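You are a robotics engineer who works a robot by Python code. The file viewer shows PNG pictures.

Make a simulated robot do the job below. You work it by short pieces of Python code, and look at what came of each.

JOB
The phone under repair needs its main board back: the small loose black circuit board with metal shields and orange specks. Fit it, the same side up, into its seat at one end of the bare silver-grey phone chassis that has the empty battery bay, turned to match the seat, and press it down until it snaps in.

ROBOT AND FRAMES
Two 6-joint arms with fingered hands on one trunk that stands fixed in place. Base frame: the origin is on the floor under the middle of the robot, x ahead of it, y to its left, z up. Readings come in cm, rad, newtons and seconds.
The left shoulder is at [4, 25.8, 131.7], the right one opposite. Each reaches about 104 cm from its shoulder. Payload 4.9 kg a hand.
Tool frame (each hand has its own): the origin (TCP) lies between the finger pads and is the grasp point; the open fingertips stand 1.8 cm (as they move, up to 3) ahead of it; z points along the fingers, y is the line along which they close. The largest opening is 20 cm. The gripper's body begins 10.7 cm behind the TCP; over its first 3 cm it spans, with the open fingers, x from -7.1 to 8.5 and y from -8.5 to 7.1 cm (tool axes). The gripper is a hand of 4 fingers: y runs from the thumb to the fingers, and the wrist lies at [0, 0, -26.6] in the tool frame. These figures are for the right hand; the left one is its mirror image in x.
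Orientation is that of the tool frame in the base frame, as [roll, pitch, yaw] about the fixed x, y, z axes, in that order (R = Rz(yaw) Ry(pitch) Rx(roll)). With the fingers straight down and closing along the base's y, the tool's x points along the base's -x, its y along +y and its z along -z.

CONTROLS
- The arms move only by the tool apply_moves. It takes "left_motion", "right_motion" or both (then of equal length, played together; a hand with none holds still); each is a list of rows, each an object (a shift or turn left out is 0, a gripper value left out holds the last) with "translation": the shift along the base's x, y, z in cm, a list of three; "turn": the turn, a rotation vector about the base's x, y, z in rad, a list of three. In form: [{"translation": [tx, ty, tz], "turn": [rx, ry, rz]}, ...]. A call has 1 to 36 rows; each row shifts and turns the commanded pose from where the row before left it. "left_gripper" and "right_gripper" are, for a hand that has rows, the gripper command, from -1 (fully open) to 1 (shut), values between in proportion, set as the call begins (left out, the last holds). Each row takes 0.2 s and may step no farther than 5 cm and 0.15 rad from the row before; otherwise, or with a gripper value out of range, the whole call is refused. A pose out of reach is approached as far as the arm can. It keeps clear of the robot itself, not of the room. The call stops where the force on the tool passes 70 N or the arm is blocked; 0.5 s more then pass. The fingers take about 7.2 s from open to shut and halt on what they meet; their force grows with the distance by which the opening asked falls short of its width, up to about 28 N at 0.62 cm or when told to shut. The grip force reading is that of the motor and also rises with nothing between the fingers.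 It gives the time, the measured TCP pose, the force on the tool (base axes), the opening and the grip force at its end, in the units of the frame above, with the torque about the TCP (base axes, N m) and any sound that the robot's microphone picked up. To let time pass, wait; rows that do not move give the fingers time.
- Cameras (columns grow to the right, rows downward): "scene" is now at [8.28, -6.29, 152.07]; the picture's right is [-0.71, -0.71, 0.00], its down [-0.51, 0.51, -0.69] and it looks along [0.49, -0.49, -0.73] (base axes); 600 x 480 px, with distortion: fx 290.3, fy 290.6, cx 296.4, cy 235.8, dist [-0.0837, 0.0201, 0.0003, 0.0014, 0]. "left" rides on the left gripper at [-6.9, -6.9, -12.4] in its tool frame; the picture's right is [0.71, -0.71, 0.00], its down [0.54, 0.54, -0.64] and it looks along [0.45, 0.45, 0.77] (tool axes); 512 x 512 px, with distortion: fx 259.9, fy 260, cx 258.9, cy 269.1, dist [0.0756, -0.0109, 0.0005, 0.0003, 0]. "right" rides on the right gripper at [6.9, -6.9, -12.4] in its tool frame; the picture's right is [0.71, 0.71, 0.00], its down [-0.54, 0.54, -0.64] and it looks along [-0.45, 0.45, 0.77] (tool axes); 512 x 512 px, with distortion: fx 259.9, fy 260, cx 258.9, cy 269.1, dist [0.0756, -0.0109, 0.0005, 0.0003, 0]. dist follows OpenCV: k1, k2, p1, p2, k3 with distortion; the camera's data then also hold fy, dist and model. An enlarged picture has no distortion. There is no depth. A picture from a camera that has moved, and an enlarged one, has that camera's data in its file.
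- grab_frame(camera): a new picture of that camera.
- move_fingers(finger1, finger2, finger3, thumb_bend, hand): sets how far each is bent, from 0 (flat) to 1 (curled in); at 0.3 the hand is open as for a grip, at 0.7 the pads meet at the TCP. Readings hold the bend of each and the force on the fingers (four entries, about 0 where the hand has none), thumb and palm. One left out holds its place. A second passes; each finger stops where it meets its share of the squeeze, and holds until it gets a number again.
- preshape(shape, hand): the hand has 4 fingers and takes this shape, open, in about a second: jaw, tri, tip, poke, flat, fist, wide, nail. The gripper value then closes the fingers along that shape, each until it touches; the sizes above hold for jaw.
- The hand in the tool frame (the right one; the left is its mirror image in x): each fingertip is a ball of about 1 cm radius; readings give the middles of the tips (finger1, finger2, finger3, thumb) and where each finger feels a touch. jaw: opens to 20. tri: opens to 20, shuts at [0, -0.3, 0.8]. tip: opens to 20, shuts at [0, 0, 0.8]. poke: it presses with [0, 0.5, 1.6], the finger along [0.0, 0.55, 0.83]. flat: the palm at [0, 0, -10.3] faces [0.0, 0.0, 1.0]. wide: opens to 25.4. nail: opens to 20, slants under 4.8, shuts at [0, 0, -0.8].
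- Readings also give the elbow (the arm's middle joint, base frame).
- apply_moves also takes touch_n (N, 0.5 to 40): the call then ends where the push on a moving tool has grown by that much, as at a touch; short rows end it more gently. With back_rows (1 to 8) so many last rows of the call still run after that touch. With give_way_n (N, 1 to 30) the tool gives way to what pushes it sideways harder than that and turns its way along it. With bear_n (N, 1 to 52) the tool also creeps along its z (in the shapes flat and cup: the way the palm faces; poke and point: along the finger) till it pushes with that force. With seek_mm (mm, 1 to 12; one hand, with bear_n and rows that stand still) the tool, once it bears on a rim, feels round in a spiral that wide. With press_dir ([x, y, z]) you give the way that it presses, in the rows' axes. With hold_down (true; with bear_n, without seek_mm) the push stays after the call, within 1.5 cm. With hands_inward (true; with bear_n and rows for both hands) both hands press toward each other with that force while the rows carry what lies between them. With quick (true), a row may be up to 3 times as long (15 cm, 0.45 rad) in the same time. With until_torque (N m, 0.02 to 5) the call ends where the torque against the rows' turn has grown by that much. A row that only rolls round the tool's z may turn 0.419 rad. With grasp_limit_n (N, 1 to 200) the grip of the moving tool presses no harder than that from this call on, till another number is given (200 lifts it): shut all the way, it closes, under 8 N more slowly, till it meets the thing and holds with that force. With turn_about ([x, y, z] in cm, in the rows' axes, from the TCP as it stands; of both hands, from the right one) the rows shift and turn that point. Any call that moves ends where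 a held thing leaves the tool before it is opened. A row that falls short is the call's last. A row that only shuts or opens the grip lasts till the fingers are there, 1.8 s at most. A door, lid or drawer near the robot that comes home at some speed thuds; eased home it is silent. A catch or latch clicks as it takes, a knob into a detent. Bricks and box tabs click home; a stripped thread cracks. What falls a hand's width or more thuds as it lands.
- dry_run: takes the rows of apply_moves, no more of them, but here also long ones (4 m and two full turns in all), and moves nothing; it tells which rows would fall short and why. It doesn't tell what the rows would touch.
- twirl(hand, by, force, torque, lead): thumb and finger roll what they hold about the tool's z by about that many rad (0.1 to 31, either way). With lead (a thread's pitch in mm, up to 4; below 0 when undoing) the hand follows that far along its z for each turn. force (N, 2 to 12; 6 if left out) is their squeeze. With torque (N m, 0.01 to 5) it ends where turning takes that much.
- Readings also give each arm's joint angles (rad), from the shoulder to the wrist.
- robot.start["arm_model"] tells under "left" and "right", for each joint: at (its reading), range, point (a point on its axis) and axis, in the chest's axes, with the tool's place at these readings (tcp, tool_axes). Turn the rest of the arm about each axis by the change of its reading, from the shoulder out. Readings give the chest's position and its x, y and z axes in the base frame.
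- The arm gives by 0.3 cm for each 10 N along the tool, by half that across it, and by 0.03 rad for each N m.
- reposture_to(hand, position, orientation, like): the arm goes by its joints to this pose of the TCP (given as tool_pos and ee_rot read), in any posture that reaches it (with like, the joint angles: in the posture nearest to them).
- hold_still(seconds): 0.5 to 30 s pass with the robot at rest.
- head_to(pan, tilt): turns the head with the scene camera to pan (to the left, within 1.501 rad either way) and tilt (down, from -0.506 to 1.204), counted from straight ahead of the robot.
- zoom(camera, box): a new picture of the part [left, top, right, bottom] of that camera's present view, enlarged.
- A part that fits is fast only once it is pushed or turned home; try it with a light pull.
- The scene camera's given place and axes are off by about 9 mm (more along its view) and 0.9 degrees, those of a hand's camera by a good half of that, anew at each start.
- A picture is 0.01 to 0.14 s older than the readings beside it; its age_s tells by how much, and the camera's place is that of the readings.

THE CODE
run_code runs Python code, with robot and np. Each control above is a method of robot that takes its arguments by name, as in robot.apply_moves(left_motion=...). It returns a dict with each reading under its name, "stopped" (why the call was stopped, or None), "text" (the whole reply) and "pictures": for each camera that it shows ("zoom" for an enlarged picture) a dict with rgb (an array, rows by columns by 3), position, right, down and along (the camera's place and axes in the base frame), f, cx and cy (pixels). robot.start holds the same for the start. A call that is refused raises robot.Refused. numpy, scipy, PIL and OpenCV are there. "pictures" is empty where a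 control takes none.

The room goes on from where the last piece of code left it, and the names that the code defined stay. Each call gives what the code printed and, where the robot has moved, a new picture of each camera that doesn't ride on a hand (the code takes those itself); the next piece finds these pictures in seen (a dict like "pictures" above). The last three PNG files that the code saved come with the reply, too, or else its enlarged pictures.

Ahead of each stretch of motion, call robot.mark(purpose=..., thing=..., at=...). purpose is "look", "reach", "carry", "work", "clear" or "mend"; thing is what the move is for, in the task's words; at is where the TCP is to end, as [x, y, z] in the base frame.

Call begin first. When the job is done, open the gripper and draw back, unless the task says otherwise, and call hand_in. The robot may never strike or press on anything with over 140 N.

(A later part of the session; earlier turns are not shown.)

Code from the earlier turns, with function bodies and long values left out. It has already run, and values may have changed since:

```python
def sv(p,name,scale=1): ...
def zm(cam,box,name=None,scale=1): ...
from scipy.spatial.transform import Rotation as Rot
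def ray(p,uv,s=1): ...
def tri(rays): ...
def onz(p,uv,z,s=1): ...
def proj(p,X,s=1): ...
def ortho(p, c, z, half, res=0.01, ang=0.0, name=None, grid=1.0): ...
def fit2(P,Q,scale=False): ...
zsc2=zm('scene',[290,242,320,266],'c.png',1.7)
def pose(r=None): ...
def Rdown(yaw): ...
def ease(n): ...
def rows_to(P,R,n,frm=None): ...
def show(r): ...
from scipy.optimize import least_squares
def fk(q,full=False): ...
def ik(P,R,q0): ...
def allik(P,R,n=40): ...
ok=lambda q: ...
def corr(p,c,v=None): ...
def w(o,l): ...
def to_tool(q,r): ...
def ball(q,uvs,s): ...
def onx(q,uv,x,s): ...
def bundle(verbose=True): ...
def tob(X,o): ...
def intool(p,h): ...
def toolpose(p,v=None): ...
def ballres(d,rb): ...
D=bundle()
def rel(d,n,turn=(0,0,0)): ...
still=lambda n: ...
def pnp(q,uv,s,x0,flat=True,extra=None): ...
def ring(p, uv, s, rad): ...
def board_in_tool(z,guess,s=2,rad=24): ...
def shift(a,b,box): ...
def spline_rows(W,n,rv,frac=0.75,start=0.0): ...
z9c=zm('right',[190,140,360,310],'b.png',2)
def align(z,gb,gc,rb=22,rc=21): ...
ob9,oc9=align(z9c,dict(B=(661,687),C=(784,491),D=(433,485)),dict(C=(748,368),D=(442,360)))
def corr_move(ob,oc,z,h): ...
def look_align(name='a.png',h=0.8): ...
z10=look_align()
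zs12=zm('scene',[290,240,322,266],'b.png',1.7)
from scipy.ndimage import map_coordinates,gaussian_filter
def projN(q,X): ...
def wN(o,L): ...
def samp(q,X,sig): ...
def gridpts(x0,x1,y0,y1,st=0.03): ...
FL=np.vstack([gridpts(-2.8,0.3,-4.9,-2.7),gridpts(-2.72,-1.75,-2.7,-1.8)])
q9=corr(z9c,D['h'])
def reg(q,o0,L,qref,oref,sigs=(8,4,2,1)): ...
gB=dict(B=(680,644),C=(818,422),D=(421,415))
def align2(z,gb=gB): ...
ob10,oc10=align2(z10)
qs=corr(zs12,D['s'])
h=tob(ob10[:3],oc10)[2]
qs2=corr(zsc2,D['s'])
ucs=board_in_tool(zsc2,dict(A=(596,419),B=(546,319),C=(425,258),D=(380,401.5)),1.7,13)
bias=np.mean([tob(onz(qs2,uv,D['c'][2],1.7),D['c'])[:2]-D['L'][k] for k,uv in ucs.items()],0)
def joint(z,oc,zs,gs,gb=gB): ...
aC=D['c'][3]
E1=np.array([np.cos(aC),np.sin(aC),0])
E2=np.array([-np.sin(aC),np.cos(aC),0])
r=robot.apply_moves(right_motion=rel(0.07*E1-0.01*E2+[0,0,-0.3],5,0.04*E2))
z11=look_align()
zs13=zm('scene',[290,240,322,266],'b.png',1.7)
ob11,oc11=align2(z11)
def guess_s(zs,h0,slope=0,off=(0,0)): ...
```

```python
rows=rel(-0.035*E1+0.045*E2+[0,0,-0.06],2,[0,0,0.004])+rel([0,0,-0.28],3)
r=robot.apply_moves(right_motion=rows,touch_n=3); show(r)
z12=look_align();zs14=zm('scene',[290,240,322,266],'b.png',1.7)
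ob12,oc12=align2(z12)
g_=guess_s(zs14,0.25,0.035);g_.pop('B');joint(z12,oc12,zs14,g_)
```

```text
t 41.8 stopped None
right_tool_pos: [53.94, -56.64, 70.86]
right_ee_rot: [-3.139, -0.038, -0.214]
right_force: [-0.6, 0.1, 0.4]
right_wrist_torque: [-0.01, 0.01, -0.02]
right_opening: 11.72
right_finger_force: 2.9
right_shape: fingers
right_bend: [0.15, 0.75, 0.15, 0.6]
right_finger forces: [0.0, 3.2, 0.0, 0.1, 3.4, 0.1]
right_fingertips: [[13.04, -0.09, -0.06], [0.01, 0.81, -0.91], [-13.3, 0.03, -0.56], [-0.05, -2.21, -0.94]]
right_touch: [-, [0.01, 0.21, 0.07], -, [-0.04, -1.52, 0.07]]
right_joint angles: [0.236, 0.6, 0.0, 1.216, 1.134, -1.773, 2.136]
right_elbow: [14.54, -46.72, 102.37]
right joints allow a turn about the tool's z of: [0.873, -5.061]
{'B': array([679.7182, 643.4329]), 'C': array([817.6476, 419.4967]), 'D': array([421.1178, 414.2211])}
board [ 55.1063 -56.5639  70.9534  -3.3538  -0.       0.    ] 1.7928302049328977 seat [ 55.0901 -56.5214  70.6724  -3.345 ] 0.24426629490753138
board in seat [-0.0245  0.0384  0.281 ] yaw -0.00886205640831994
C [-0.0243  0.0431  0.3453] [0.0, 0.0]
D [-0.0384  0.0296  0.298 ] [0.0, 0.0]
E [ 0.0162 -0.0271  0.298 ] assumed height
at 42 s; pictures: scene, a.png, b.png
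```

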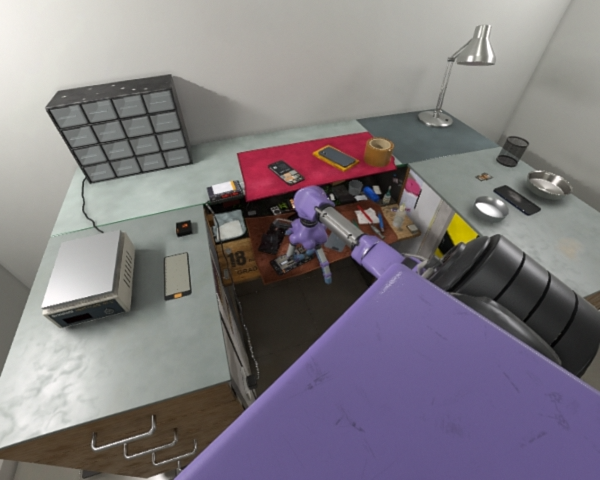

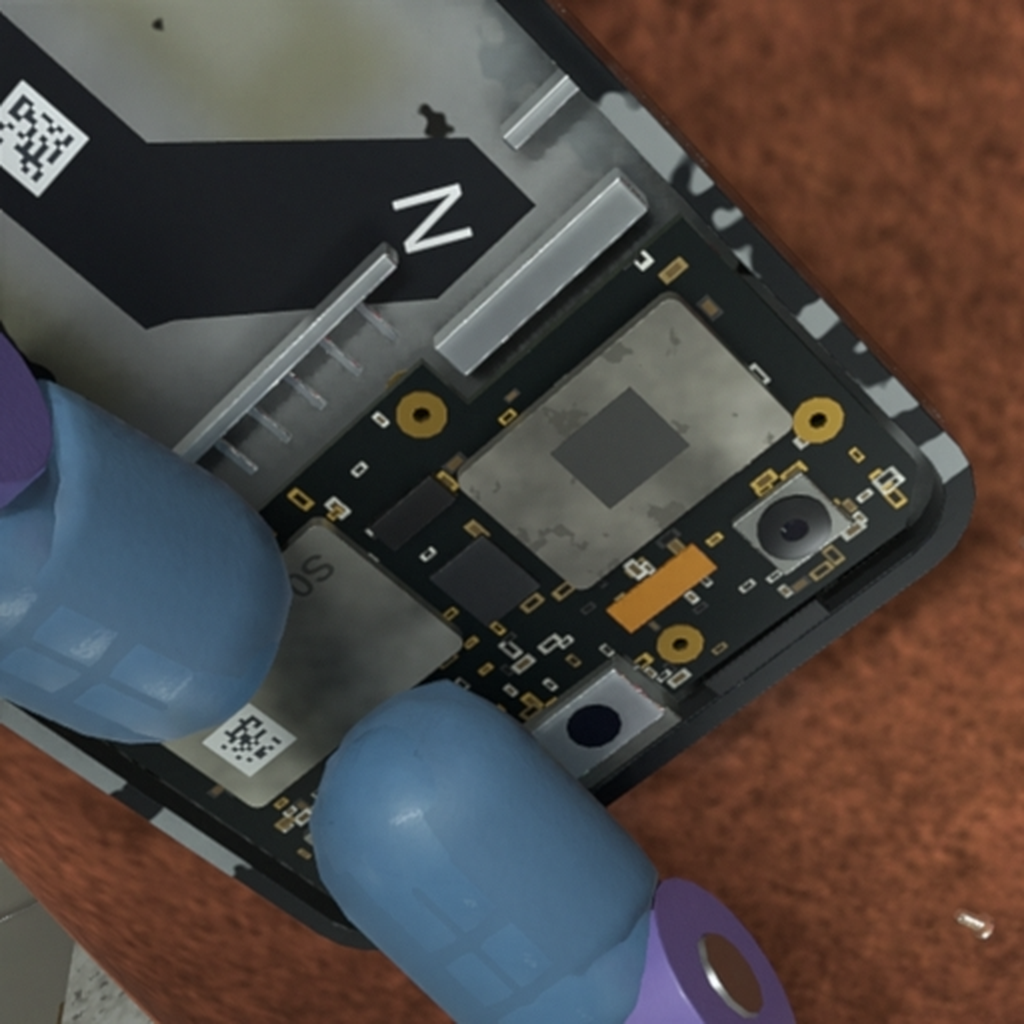

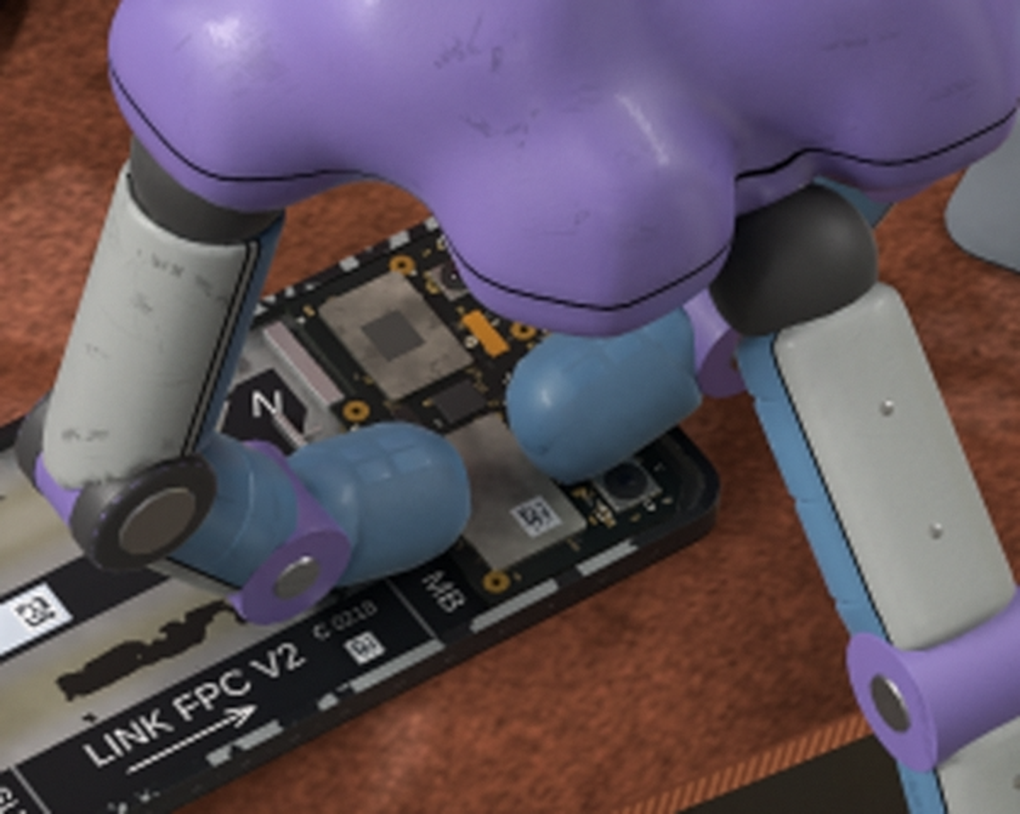

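```python
robot.mark(purpose='work',thing='main board',at=[53.9,-56.5,70.7])
r=robot.apply_moves(right_motion=still(8),bear_n=10,press_dir=[0,0,-1]); show(r)
z13=look_align();zs15=zm('scene',[290,240,322,266],'b.png',1.7)
ob13,oc13=align2(z13)
g_=guess_s(zs15,0.15,0.0);g_.pop('B');joint(z13,oc13,zs15,g_)
```

```text
t 43.1 stopped stopped in row 3 (right hand): the held thing left the tool; the commanded pose is now the measured one
right_tool_pos: [53.98, -56.62, 70.8]
right_ee_rot: [-3.139, -0.038, -0.214]
right_force: [-0.8, 0.3, 2.8]
right_mean force: [-0.85, 0.03, 4.6]
right_wrist_torque: [0.05, 0.0, 0.0]
right_opening: 11.72
right_finger_force: 4.8
right_shape: fingers
right_bend: [0.15, 0.75, 0.08, 0.59]
right_finger forces: [0.1, 3.5, 0.0, 0.0, 5.6, 0.1]
right_fingertips: [[13.04, -0.09, -0.06], [0.01, 0.81, -0.91], [-13.87, -0.06, -0.97], [-0.05, -2.21, -0.94]]
right_touch: [-, [0.13, 0.31, -0.06], -, [-0.11, -1.81, 0.03]]
right_joint angles: [0.237, 0.6, 0.0, 1.211, 1.133, -1.77, 2.133]
right_elbow: [14.54, -46.72, 102.37]
right joints allow a turn about the tool's z of: [0.873, -5.061]
stopped in row 3 (right hand): the held thing left the tool; the commanded pose is now the measured one
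{'B': array([678.401 , 645.6645]), 'C': array([816.6035, 420.4729]), 'D': array([419.8887, 413.6524])}
board [ 55.1863 -56.544   70.8578  -3.3564   0.       0.    ] 1.39741368998898 seat [ 55.135  -56.5204  70.5949  -3.3432] 0.2685566122453949
board in seat [-0.055   0.0128  0.2629] yaw -0.013251562323362887
C [-0.0434  0.032   0.2938] [0.01, 0.01]
D [-0.0636  0.0207  0.2331] [0.01, 0.01]
E [-0.0233 -0.0449  0.2331] assumed height
at 43 s; pictures: scene, a.png, b.png
```

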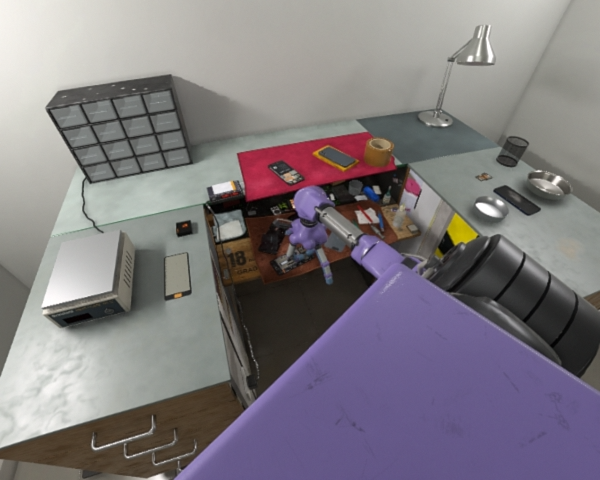

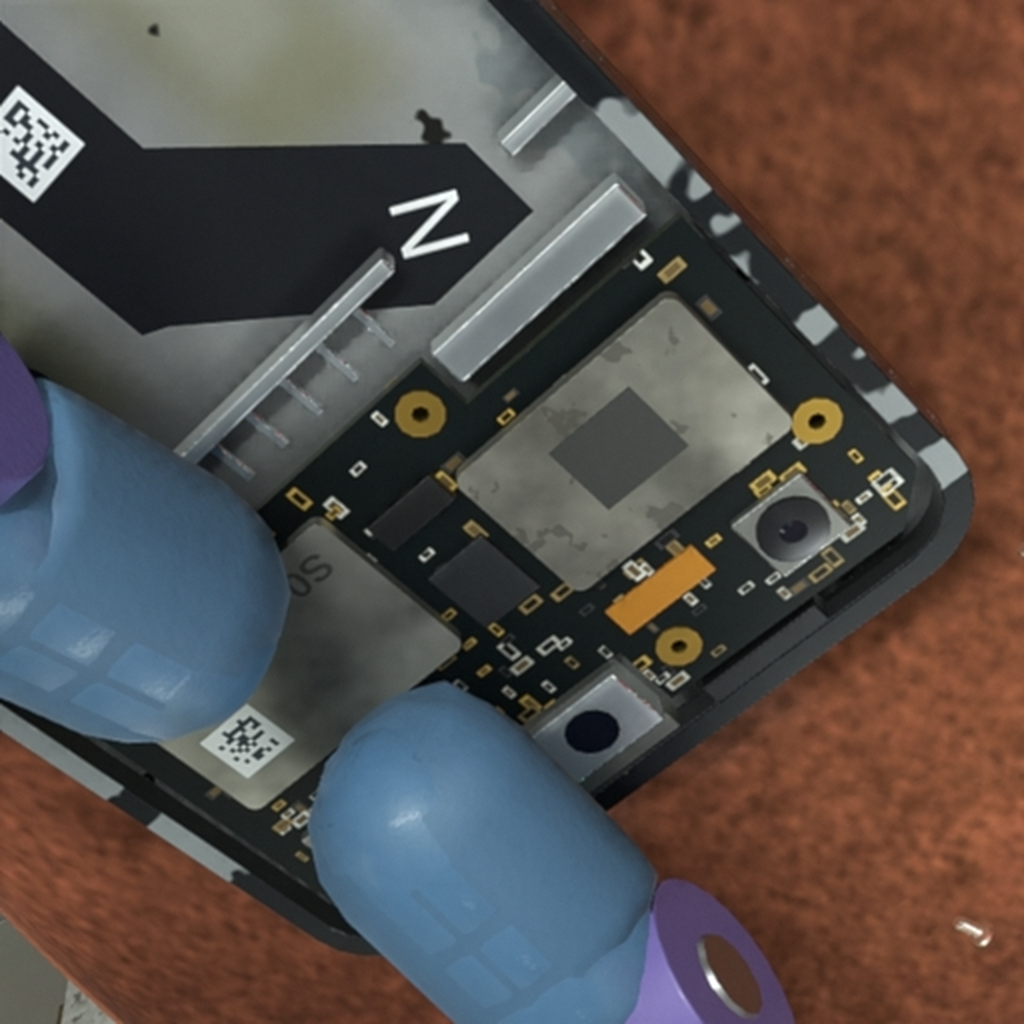

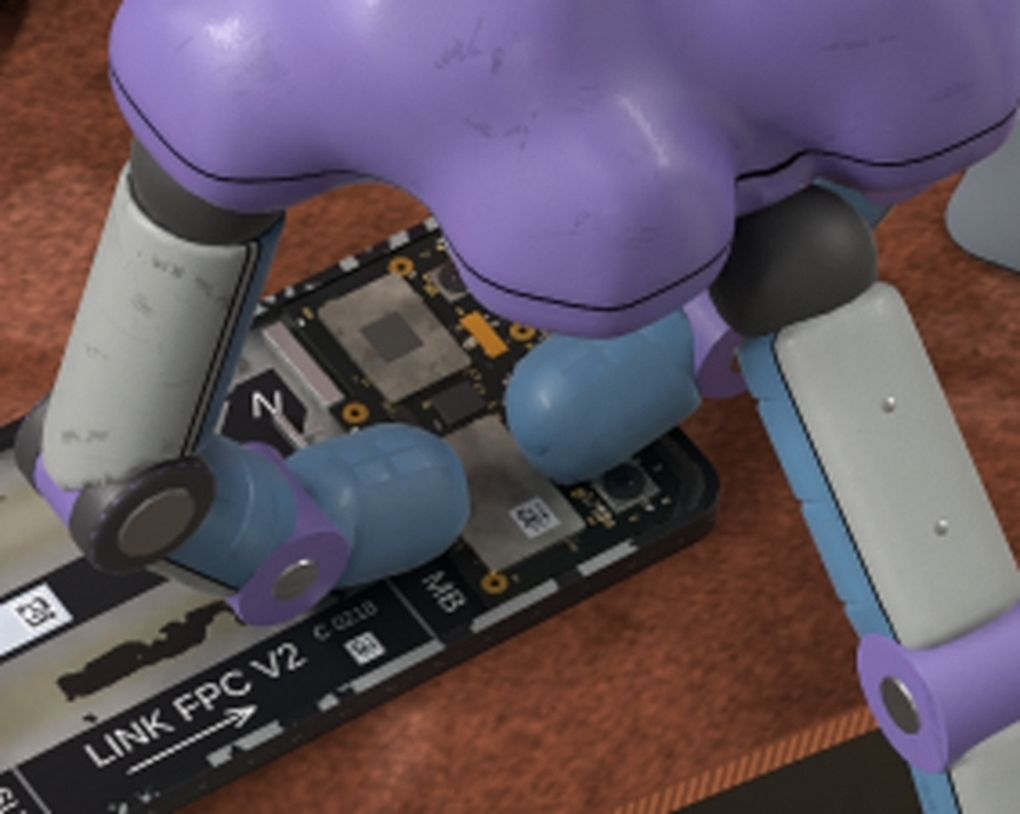

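```python
r=robot.apply_moves(right_motion=rel(0.04*E1,2)+still(8),bear_n=16,press_dir=[0,0,-1]); show(r)
z14=look_align();zs16=zm('scene',[290,240,322,266],'b.png',1.7)
ob14,oc14=align2(z14)
g_=guess_s(zs16,0.18,0.0);g_.pop('B');joint(z14,oc14,zs16,g_)
```

```text
t 44.0 stopped stopped in row 3 (right hand): the held thing left the tool; the commanded pose is now the measured one
right_tool_pos: [54.0, -56.59, 70.77]
right_ee_rot: [-3.138, -0.038, -0.214]
right_force: [-0.3, 0.9, 2.2]
right_wrist_torque: [0.13, -0.01, 0.0]
right_opening: 11.72
right_finger_force: 4.5
right_shape: fingers
right_bend: [0.15, 0.75, 0.06, 0.6]
right_finger forces: [0.0, 1.9, 0.0, 0.1, 6.8, 0.0]
right_fingertips: [[13.04, -0.09, -0.06], [0.01, 0.81, -0.91], [-14.07, 0.01, -1.01], [-0.05, -2.21, -0.94]]
right_touch: [-, [-0.1, 0.19, 0.04], -, [-0.1, -2.04, 0.02]]
right_joint angles: [0.239, 0.599, 0.0, 1.21, 1.133, -1.77, 2.131]
right_elbow: [14.49, -46.98, 102.43]
right joints allow a turn about the tool's z of: [0.873, -5.061]
heard: snap
stopped in row 3 (right hand): the held thing left the tool; the commanded pose is now the measured one
{'B': array([675.8214, 641.9332]), 'C': array([810.5581, 415.9724]), 'D': array([417.6672, 413.911 ])}
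board [ 55.1669 -56.5559  70.6994  -3.3463  -0.       0.    ] 0.5466051397579577 seat [ 55.1662 -56.5497  70.5979  -3.3386] 0.2546304777002953
board in seat [-0.0018  0.0059  0.1015] yaw -0.007635971297706767
C [-0.0071 -0.0035  0.1737] [0.0, 0.0]
D [-0.0269 -0.0051  0.1459] [0.0, 0.0]
E [-0.0216 -0.0126  0.1459] assumed height
at 45 s; pictures: scene, a.png, b.png
```

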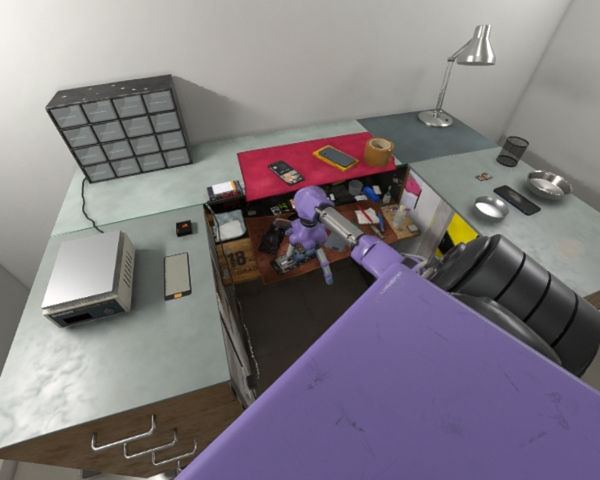

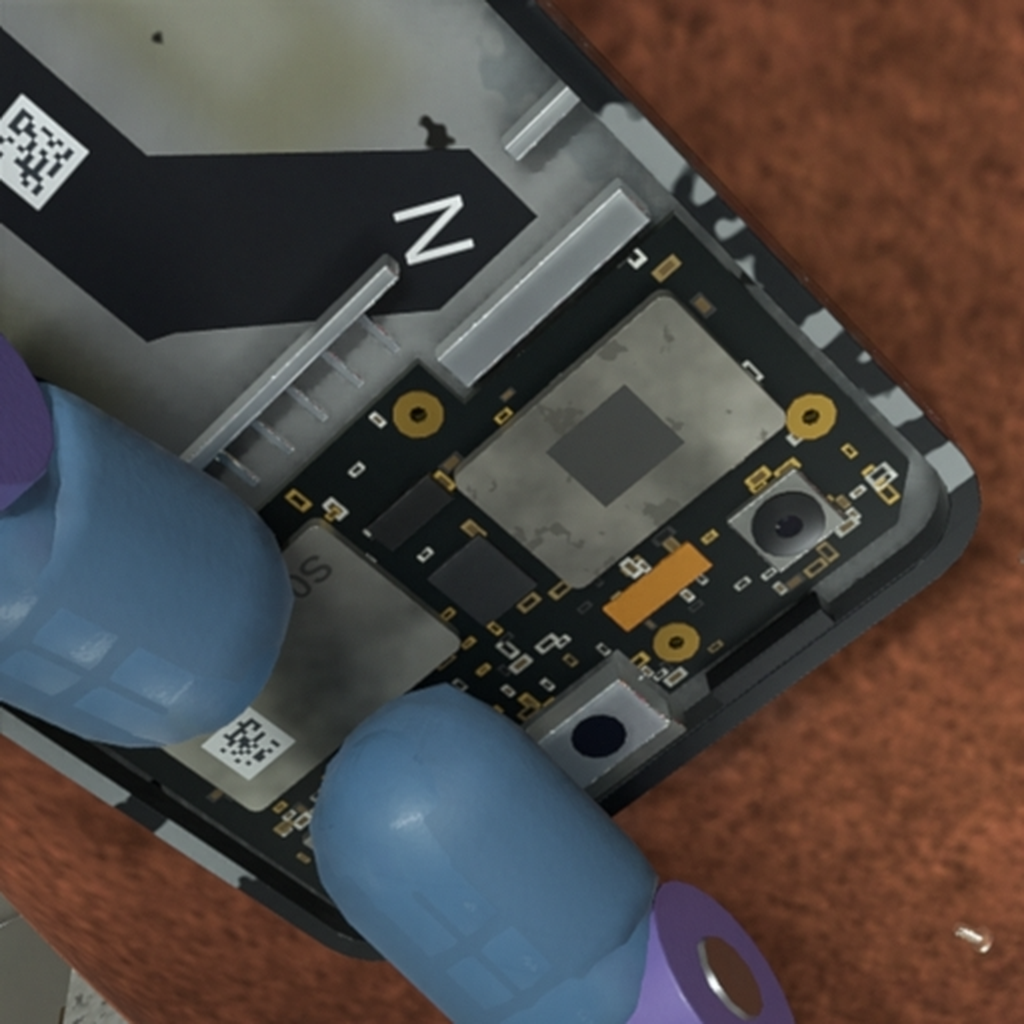

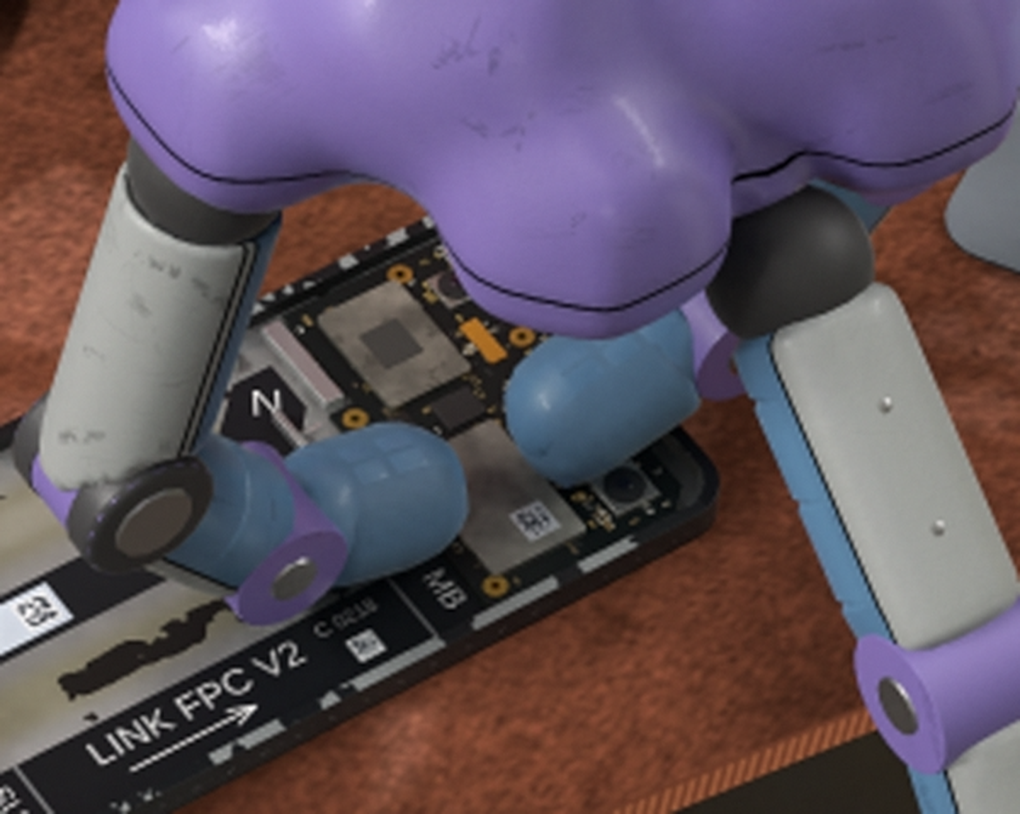

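```python
robot.mark(purpose='work',thing='main board',at=[54.0,-56.6,71.0])
r=robot.apply_moves(right_motion=rel([0,0,0.25],3)+still(2)); show(r)
z15=look_align();zs17=zm('scene',[290,240,322,266],'b.png',1.7)
gB2=dict(B=(676,642),C=(811,416),D=(418,414))
ob15,oc15=align2(z15,gB2)
```

```text
t 46.0 stopped None
right_tool_pos: [53.99, -56.71, 70.89]
right_ee_rot: [-3.14, -0.04, -0.213]
right_force: [-0.4, 0.2, 0.4]
right_mean force: [0.0, 0.11, -0.07]
right_wrist_torque: [0.02, 0.01, -0.01]
right_opening: 11.72
right_finger_force: 0.1
right_shape: fingers
right_bend: [0.15, 0.76, 0.06, 0.6]
right_finger forces: [0.0, 0.0, 0.0, 0.0, 0.0, 0.0]
right_fingertips: [[13.04, -0.09, -0.06], [0.01, 0.6, -0.98], [-14.07, 0.01, -1.01], [-0.05, -2.21, -0.94]]
right_joint angles: [0.241, 0.6, 0.0, 1.211, 1.133, -1.773, 2.135]
right_elbow: [14.49, -46.98, 102.43]
right joints allow a turn about the tool's z of: [0.873, -5.061]
{'B': array([660.6265, 636.0185]), 'C': array([792.9913, 422.6347]), 'D': array([403.8186, 408.8613])}
board [ 55.1344 -56.5651  70.6361  -3.3659   0.       0.    ] 4.813616258355125 seat [ 55.192  -56.5376  70.6126  -3.3406] 0.30320014314788174
board in seat [0.051  0.0383 0.0236] yaw -0.025307429756613598
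at 46 s; pictures: scene, a.png, b.png
```

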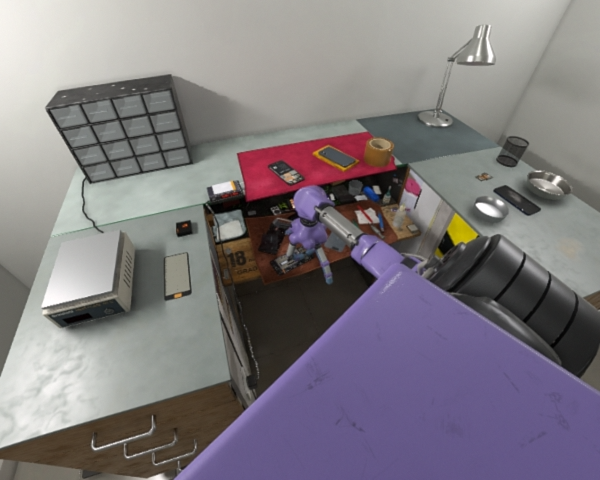

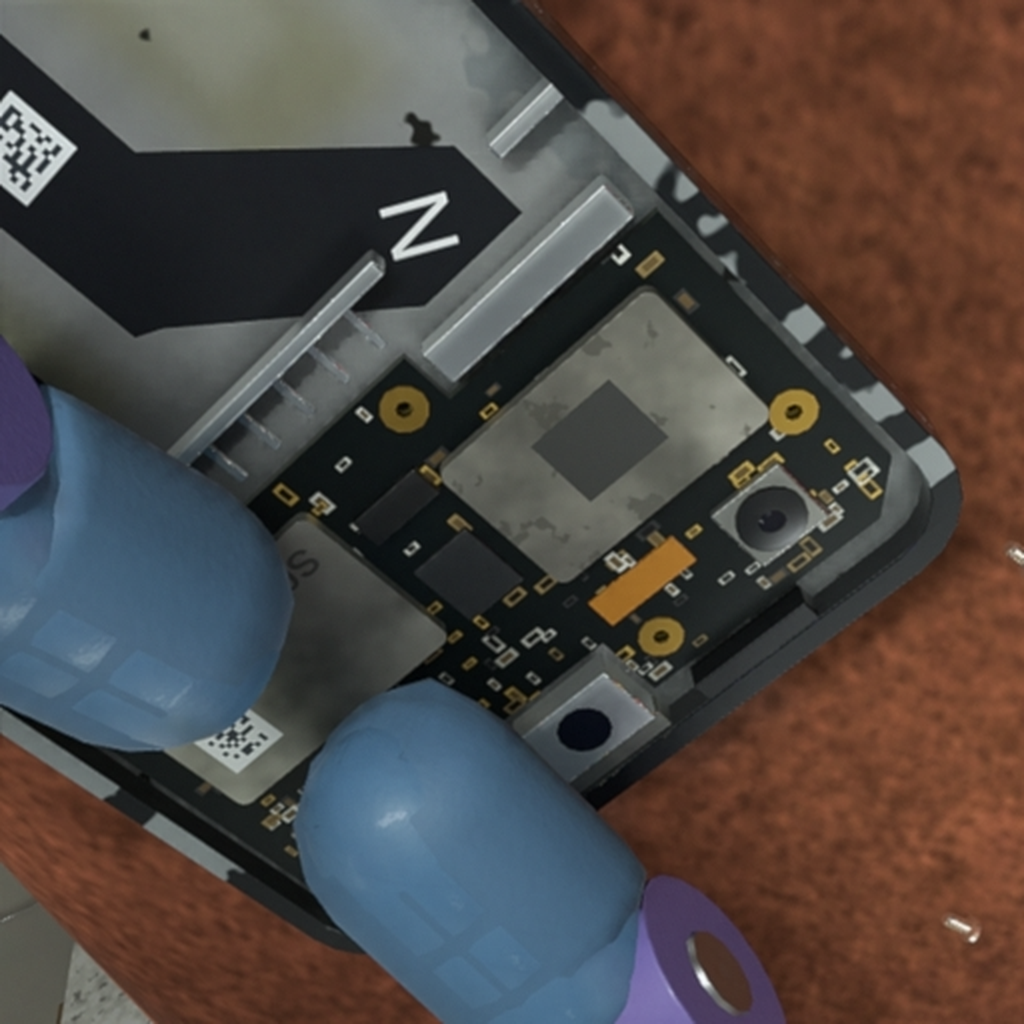

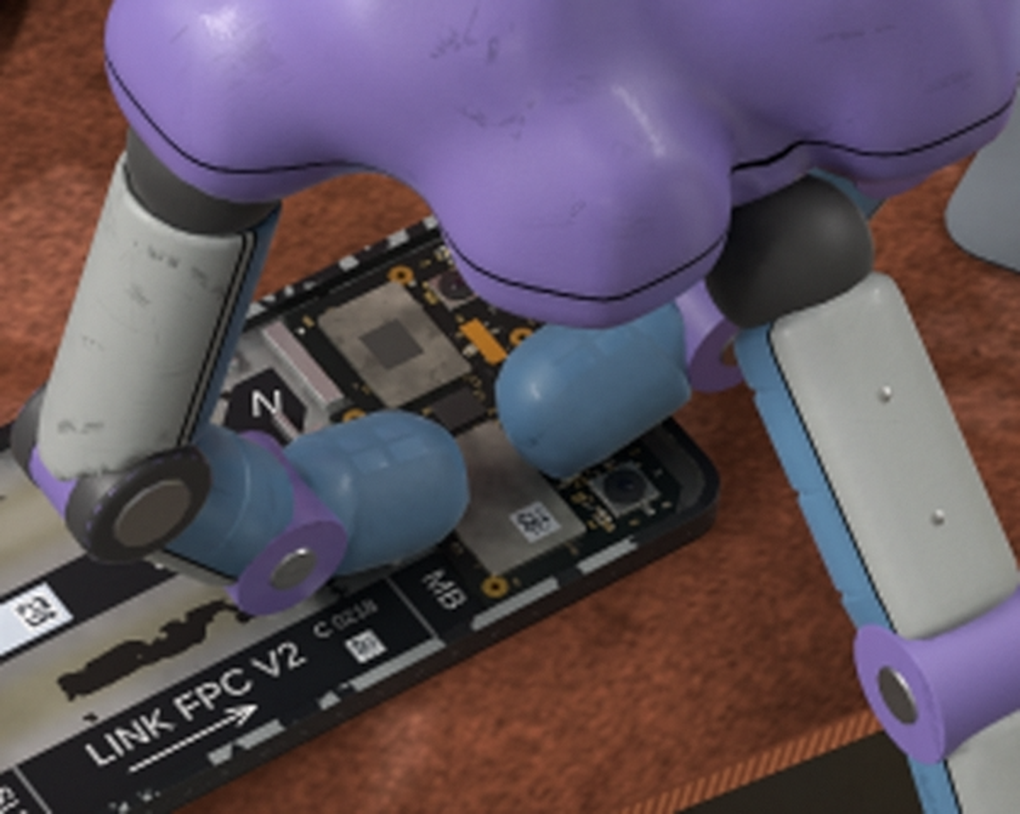

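```python
gB3=dict(B=(661,636),C=(794,412),D=(404,409))
ob15,oc15=align2(z15,gB3);joint(z15,oc15,zs17,dict(C=(400,274),E=(494,586)),gB3)
robot.mark(purpose='clear',thing='main board',at=[48,-54,86])
r=robot.apply_moves(right_motion=rel([-1,0.4,3.5],5,-0.04*E2)); show(r)
z16=zm('right',[195,130,345,280],'a.png',2);zs18=zm('scene',[290,240,322,266],'b.png',1.7)
```

```text
{'B': array([660.6155, 636.0435]), 'C': array([793.3301, 411.3561]), 'D': array([403.8432, 408.8458])}
board [ 55.1776 -56.5413  70.6948  -3.3505  -0.       0.    ] 0.2518071092122227 seat [ 55.192  -56.5376  70.6126  -3.3406] 0.30320014314788174
board in seat [0.0134 0.0065 0.0823] yaw -0.009923988487113178
C [ 0.0076 -0.0004  0.1561] [0.0, 0.0]
E [-0.0106 -0.0318  0.1561] assumed height
t 47.3 stopped None
right_tool_pos: [53.05, -56.32, 74.22]
right_ee_rot: [-3.138, -0.007, -0.213]
right_force: [-0.2, 0.4, -0.1]
right_wrist_torque: [0.0, -0.02, 0.01]
right_opening: 11.72
right_finger_force: 0.0
right_shape: fingers
right_bend: [0.15, 0.76, 0.06, 0.6]
right_finger forces: [0.0, 0.1, 0.1, 0.0, 0.0, 0.0]
right_fingertips: [[13.04, -0.09, -0.06], [0.01, 0.6, -0.98], [-14.07, 0.01, -1.01], [-0.05, -2.21, -0.94]]
right_joint angles: [0.222, 0.644, 0.0, 1.307, 1.246, -1.913, 2.244]
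right_elbow: [13.7, -48.23, 103.33]
right joints allow a turn about the tool's z of: [0.698, -5.236]
at 47 s; pictures: scene, a.png, b.png
```

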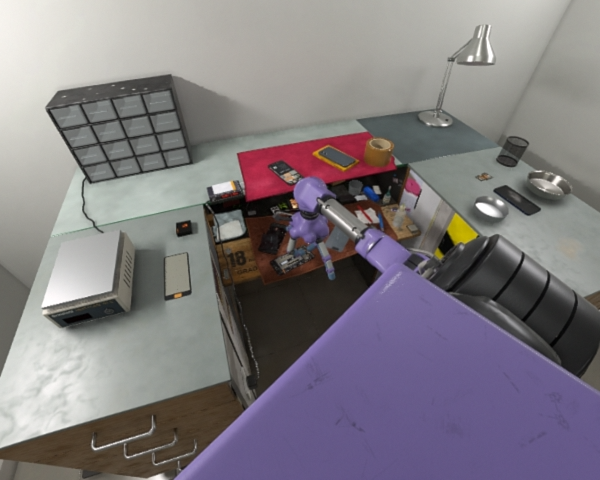

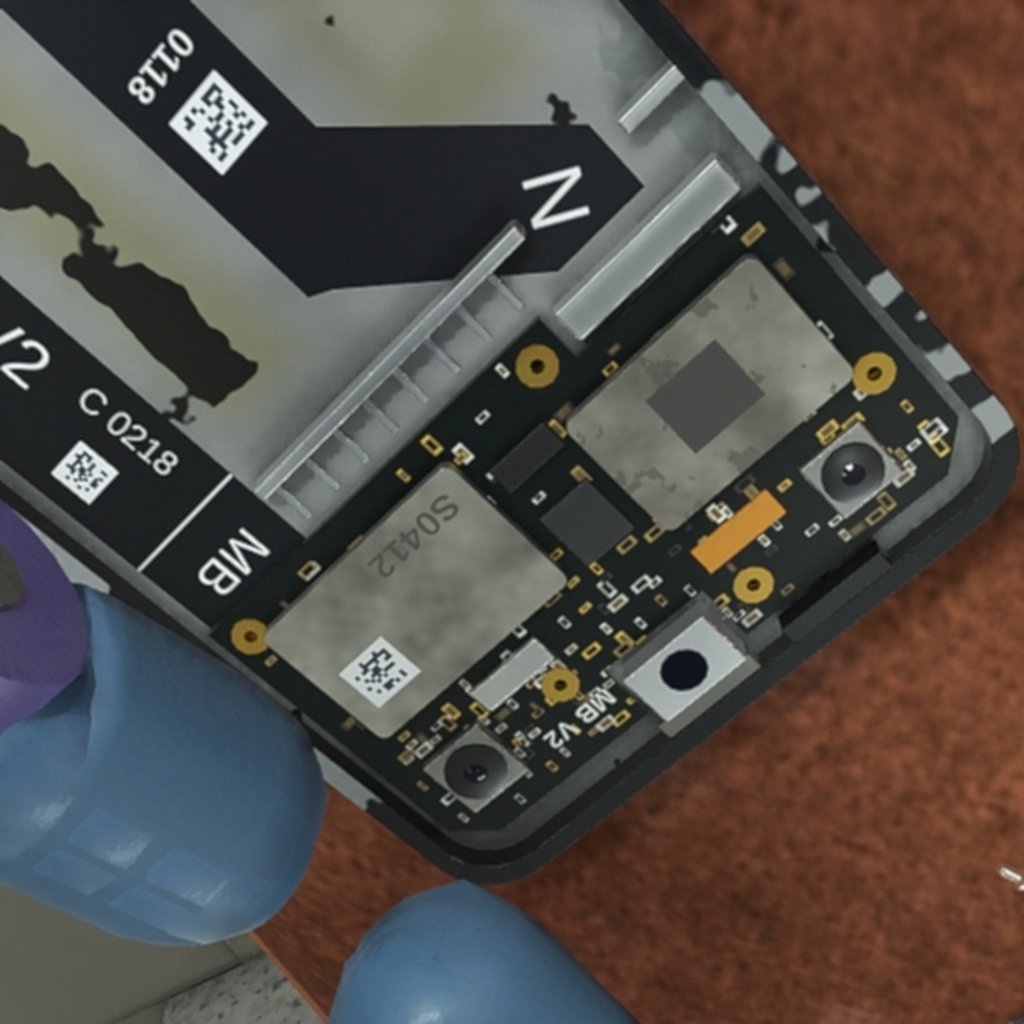

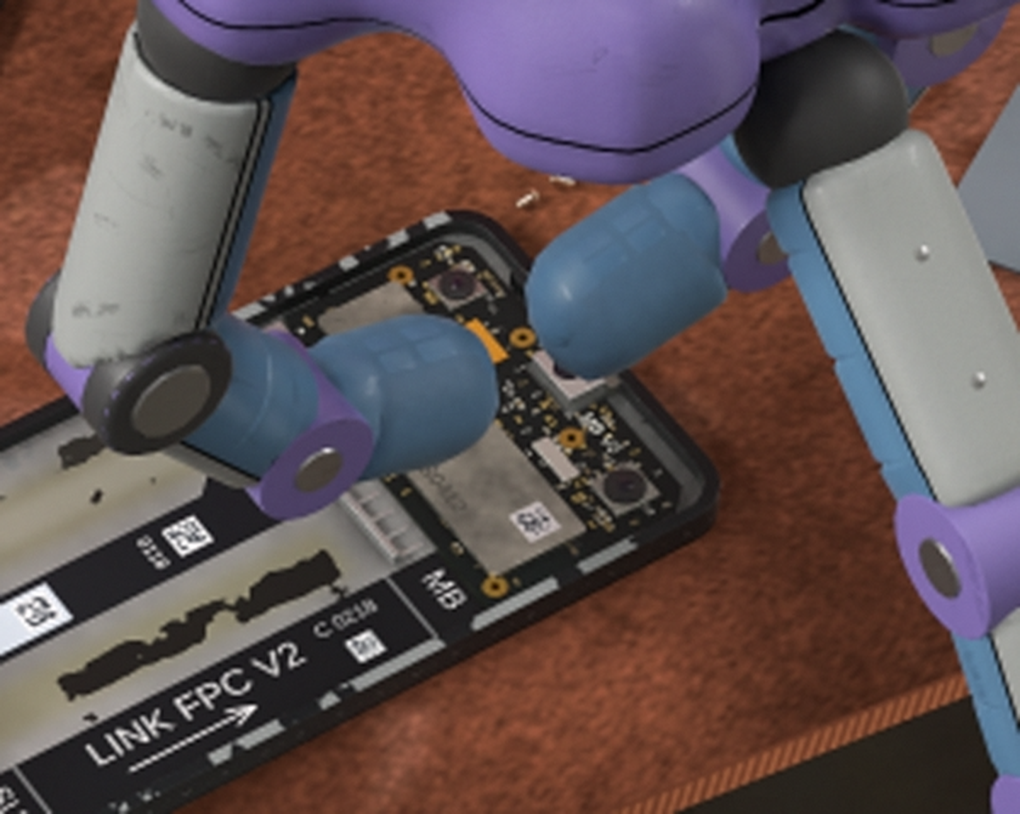

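```python
gB4=dict(A=(560,685),B=(753,584),C=(874,373),D=(537,366),E=(250,636))
ob16,oc16=align2(z16,gB4);joint(z16,oc16,zs18,dict(A=(571,438),B=(522,337),C=(400,274),E=(494,586)),gB4)
p_=pose()[0]
rows,P,A=spline_rows([p_,p_+[-2.5,1,5],(44,-53,86)],30,[0,0,0]);print(robot.dry_run(right_motion=rows)['text'])
```

```text
{'A': array([560.0859, 684.5178]), 'B': array([753.1378, 584.4025]), 'C': array([874.0046, 372.8525]), 'D': array([536.8116, 365.6907]), 'E': array([249.8321, 636.1444])}
board [ 55.1058 -56.6476  70.7705  -3.3489   0.       0.    ] 0.4260477758705292 seat [ 55.1049 -56.6343  70.6796  -3.342 ] 0.10715024053611304
board in seat [-0.0036  0.0129  0.0908] yaw -0.006912351437567743
A [-0.0093 -0.004   0.1227] [0.01, 0.01]
B [-0.0051  0.002   0.1382] [0.0, 0.0]
C [-0.0038  0.0098  0.1469] [0.0, 0.0]
E [-0.0314 -0.0164  0.125 ] [0.0, 0.0]
every row is in reach
right fingertips at the last pose, as now bent (base frame): [[56.6, -55.7, 86.2], [43.8, -53.6, 87.2], [30.2, -50.0, 87.2], [44.4, -50.8, 87.1]]
at 47 s; pictures: scene
```

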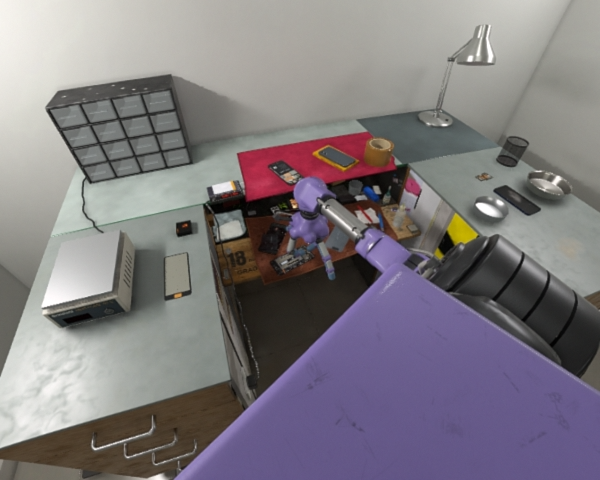

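```python
robot.mark(purpose='clear',thing='main board',at=[44,-53,86])
r=robot.apply_moves(right_motion=rows,right_gripper=-1,grasp_limit_n=200); show(r)
zs19=zm('scene',[230,130,430,290],'a.png',1.5)
RF=robot.grab_frame(camera='right')['pictures']['right'];sv(RF,'b.png',1.5)
u,v=proj(RF,D['c'][:3]);zm('right',[int(u-60),int(v-60),int(u+60),int(v+60)],'c.png',1.5);
```

```text
t 54.8 stopped None
right_tool_pos: [44.01, -52.94, 86.12]
right_ee_rot: [-3.138, -0.004, -0.214]
right_force: [0.3, 1.0, 0.1]
right_wrist_torque: [0.02, 0.01, 0.0]
right_opening: 19.88
right_finger_force: 0.1
right_shape: nail
right_bend: [0.0, 0.3, 0.0, 0.3]
right_finger forces: [0.0, 0.0, 0.1, 0.0, 0.0, 0.0]
right_fingertips: [[14.29, -0.02, -1.05], [0.0, 10.9, 0.84], [-14.6, -0.06, -1.33], [-0.03, -10.98, 0.75]]
right_joint angles: [-0.173, 1.161, 0.0, 1.847, 1.703, -1.82, 2.609]
right_elbow: [4.54, -60.19, 116.56]
right joints allow a turn about the tool's z of: [0.349, -5.585]
at 55 s; pictures: scene, a.png, b.png, c.png
```

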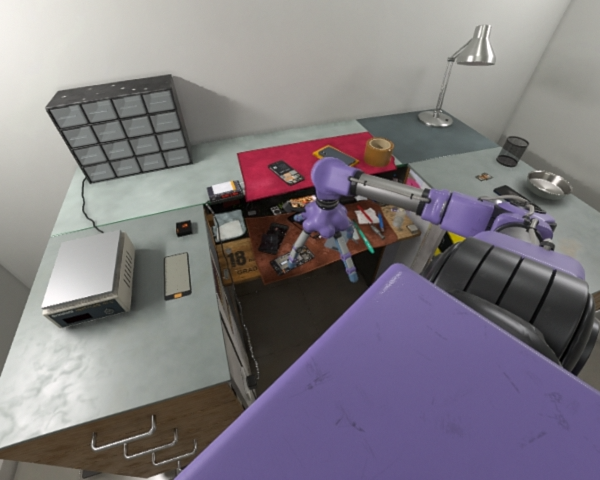

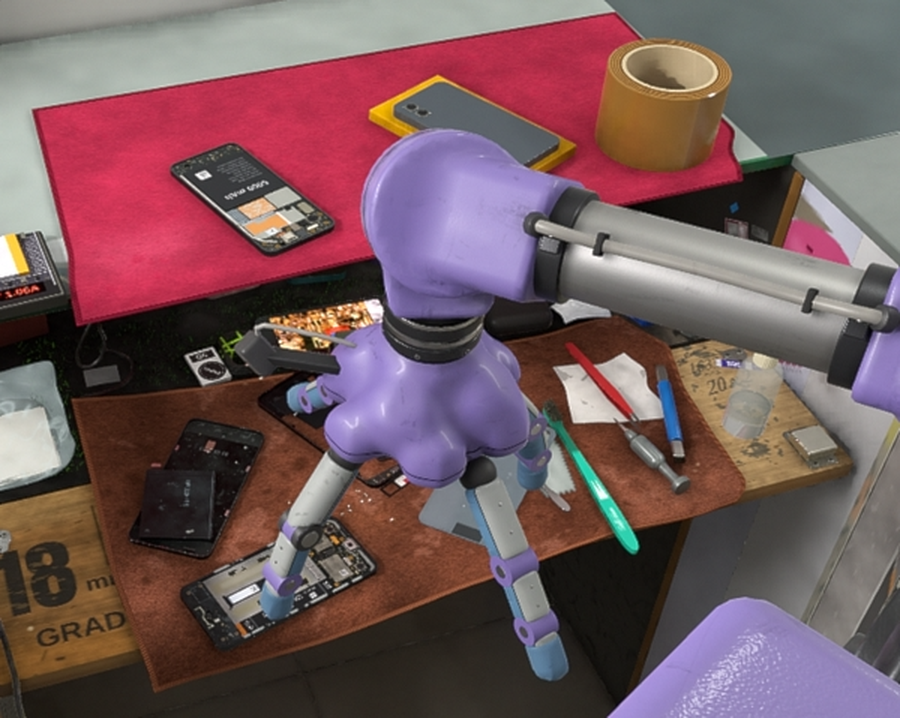

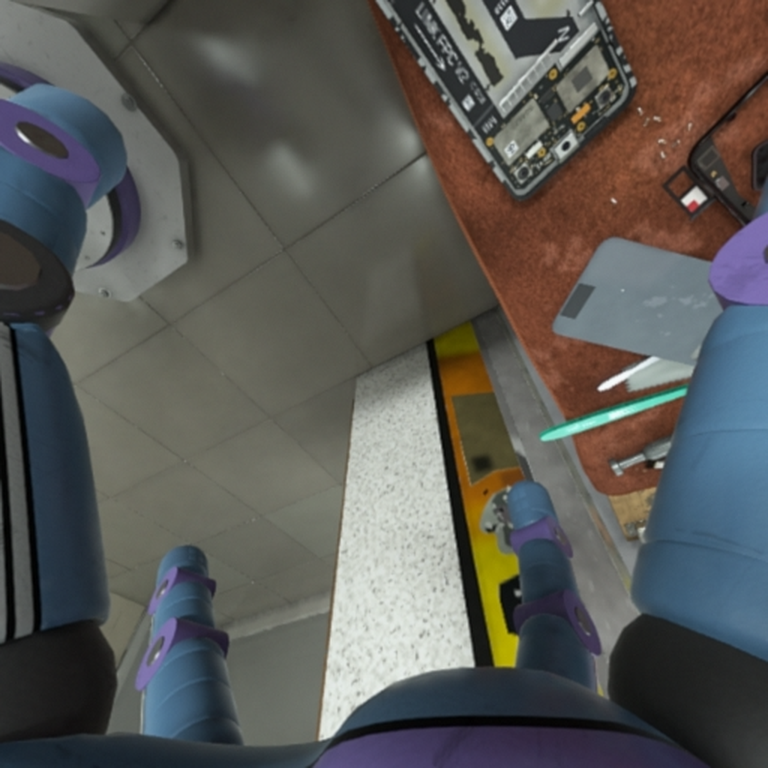

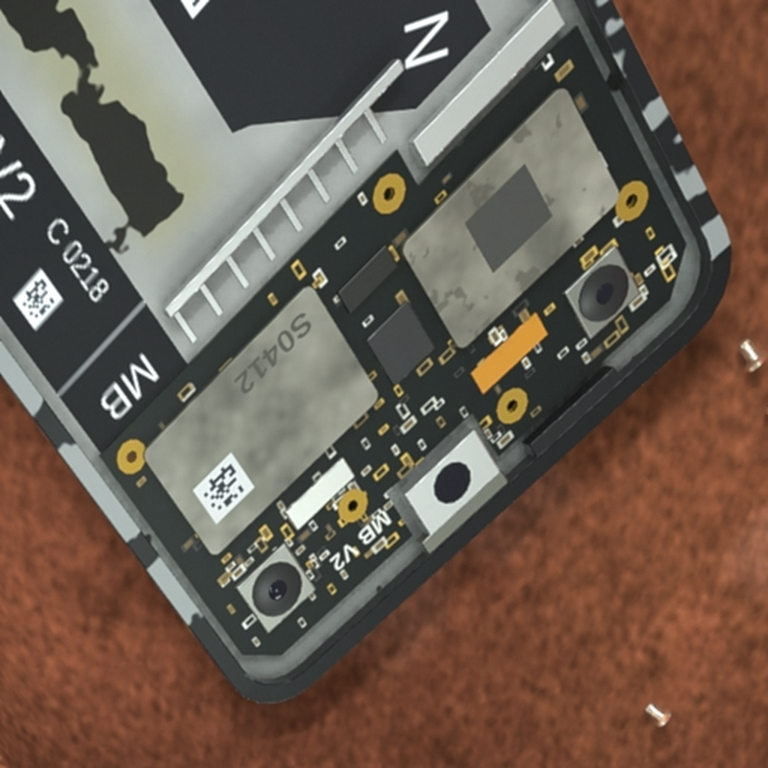

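Request:
hand_in()

```text
Handed in.
```

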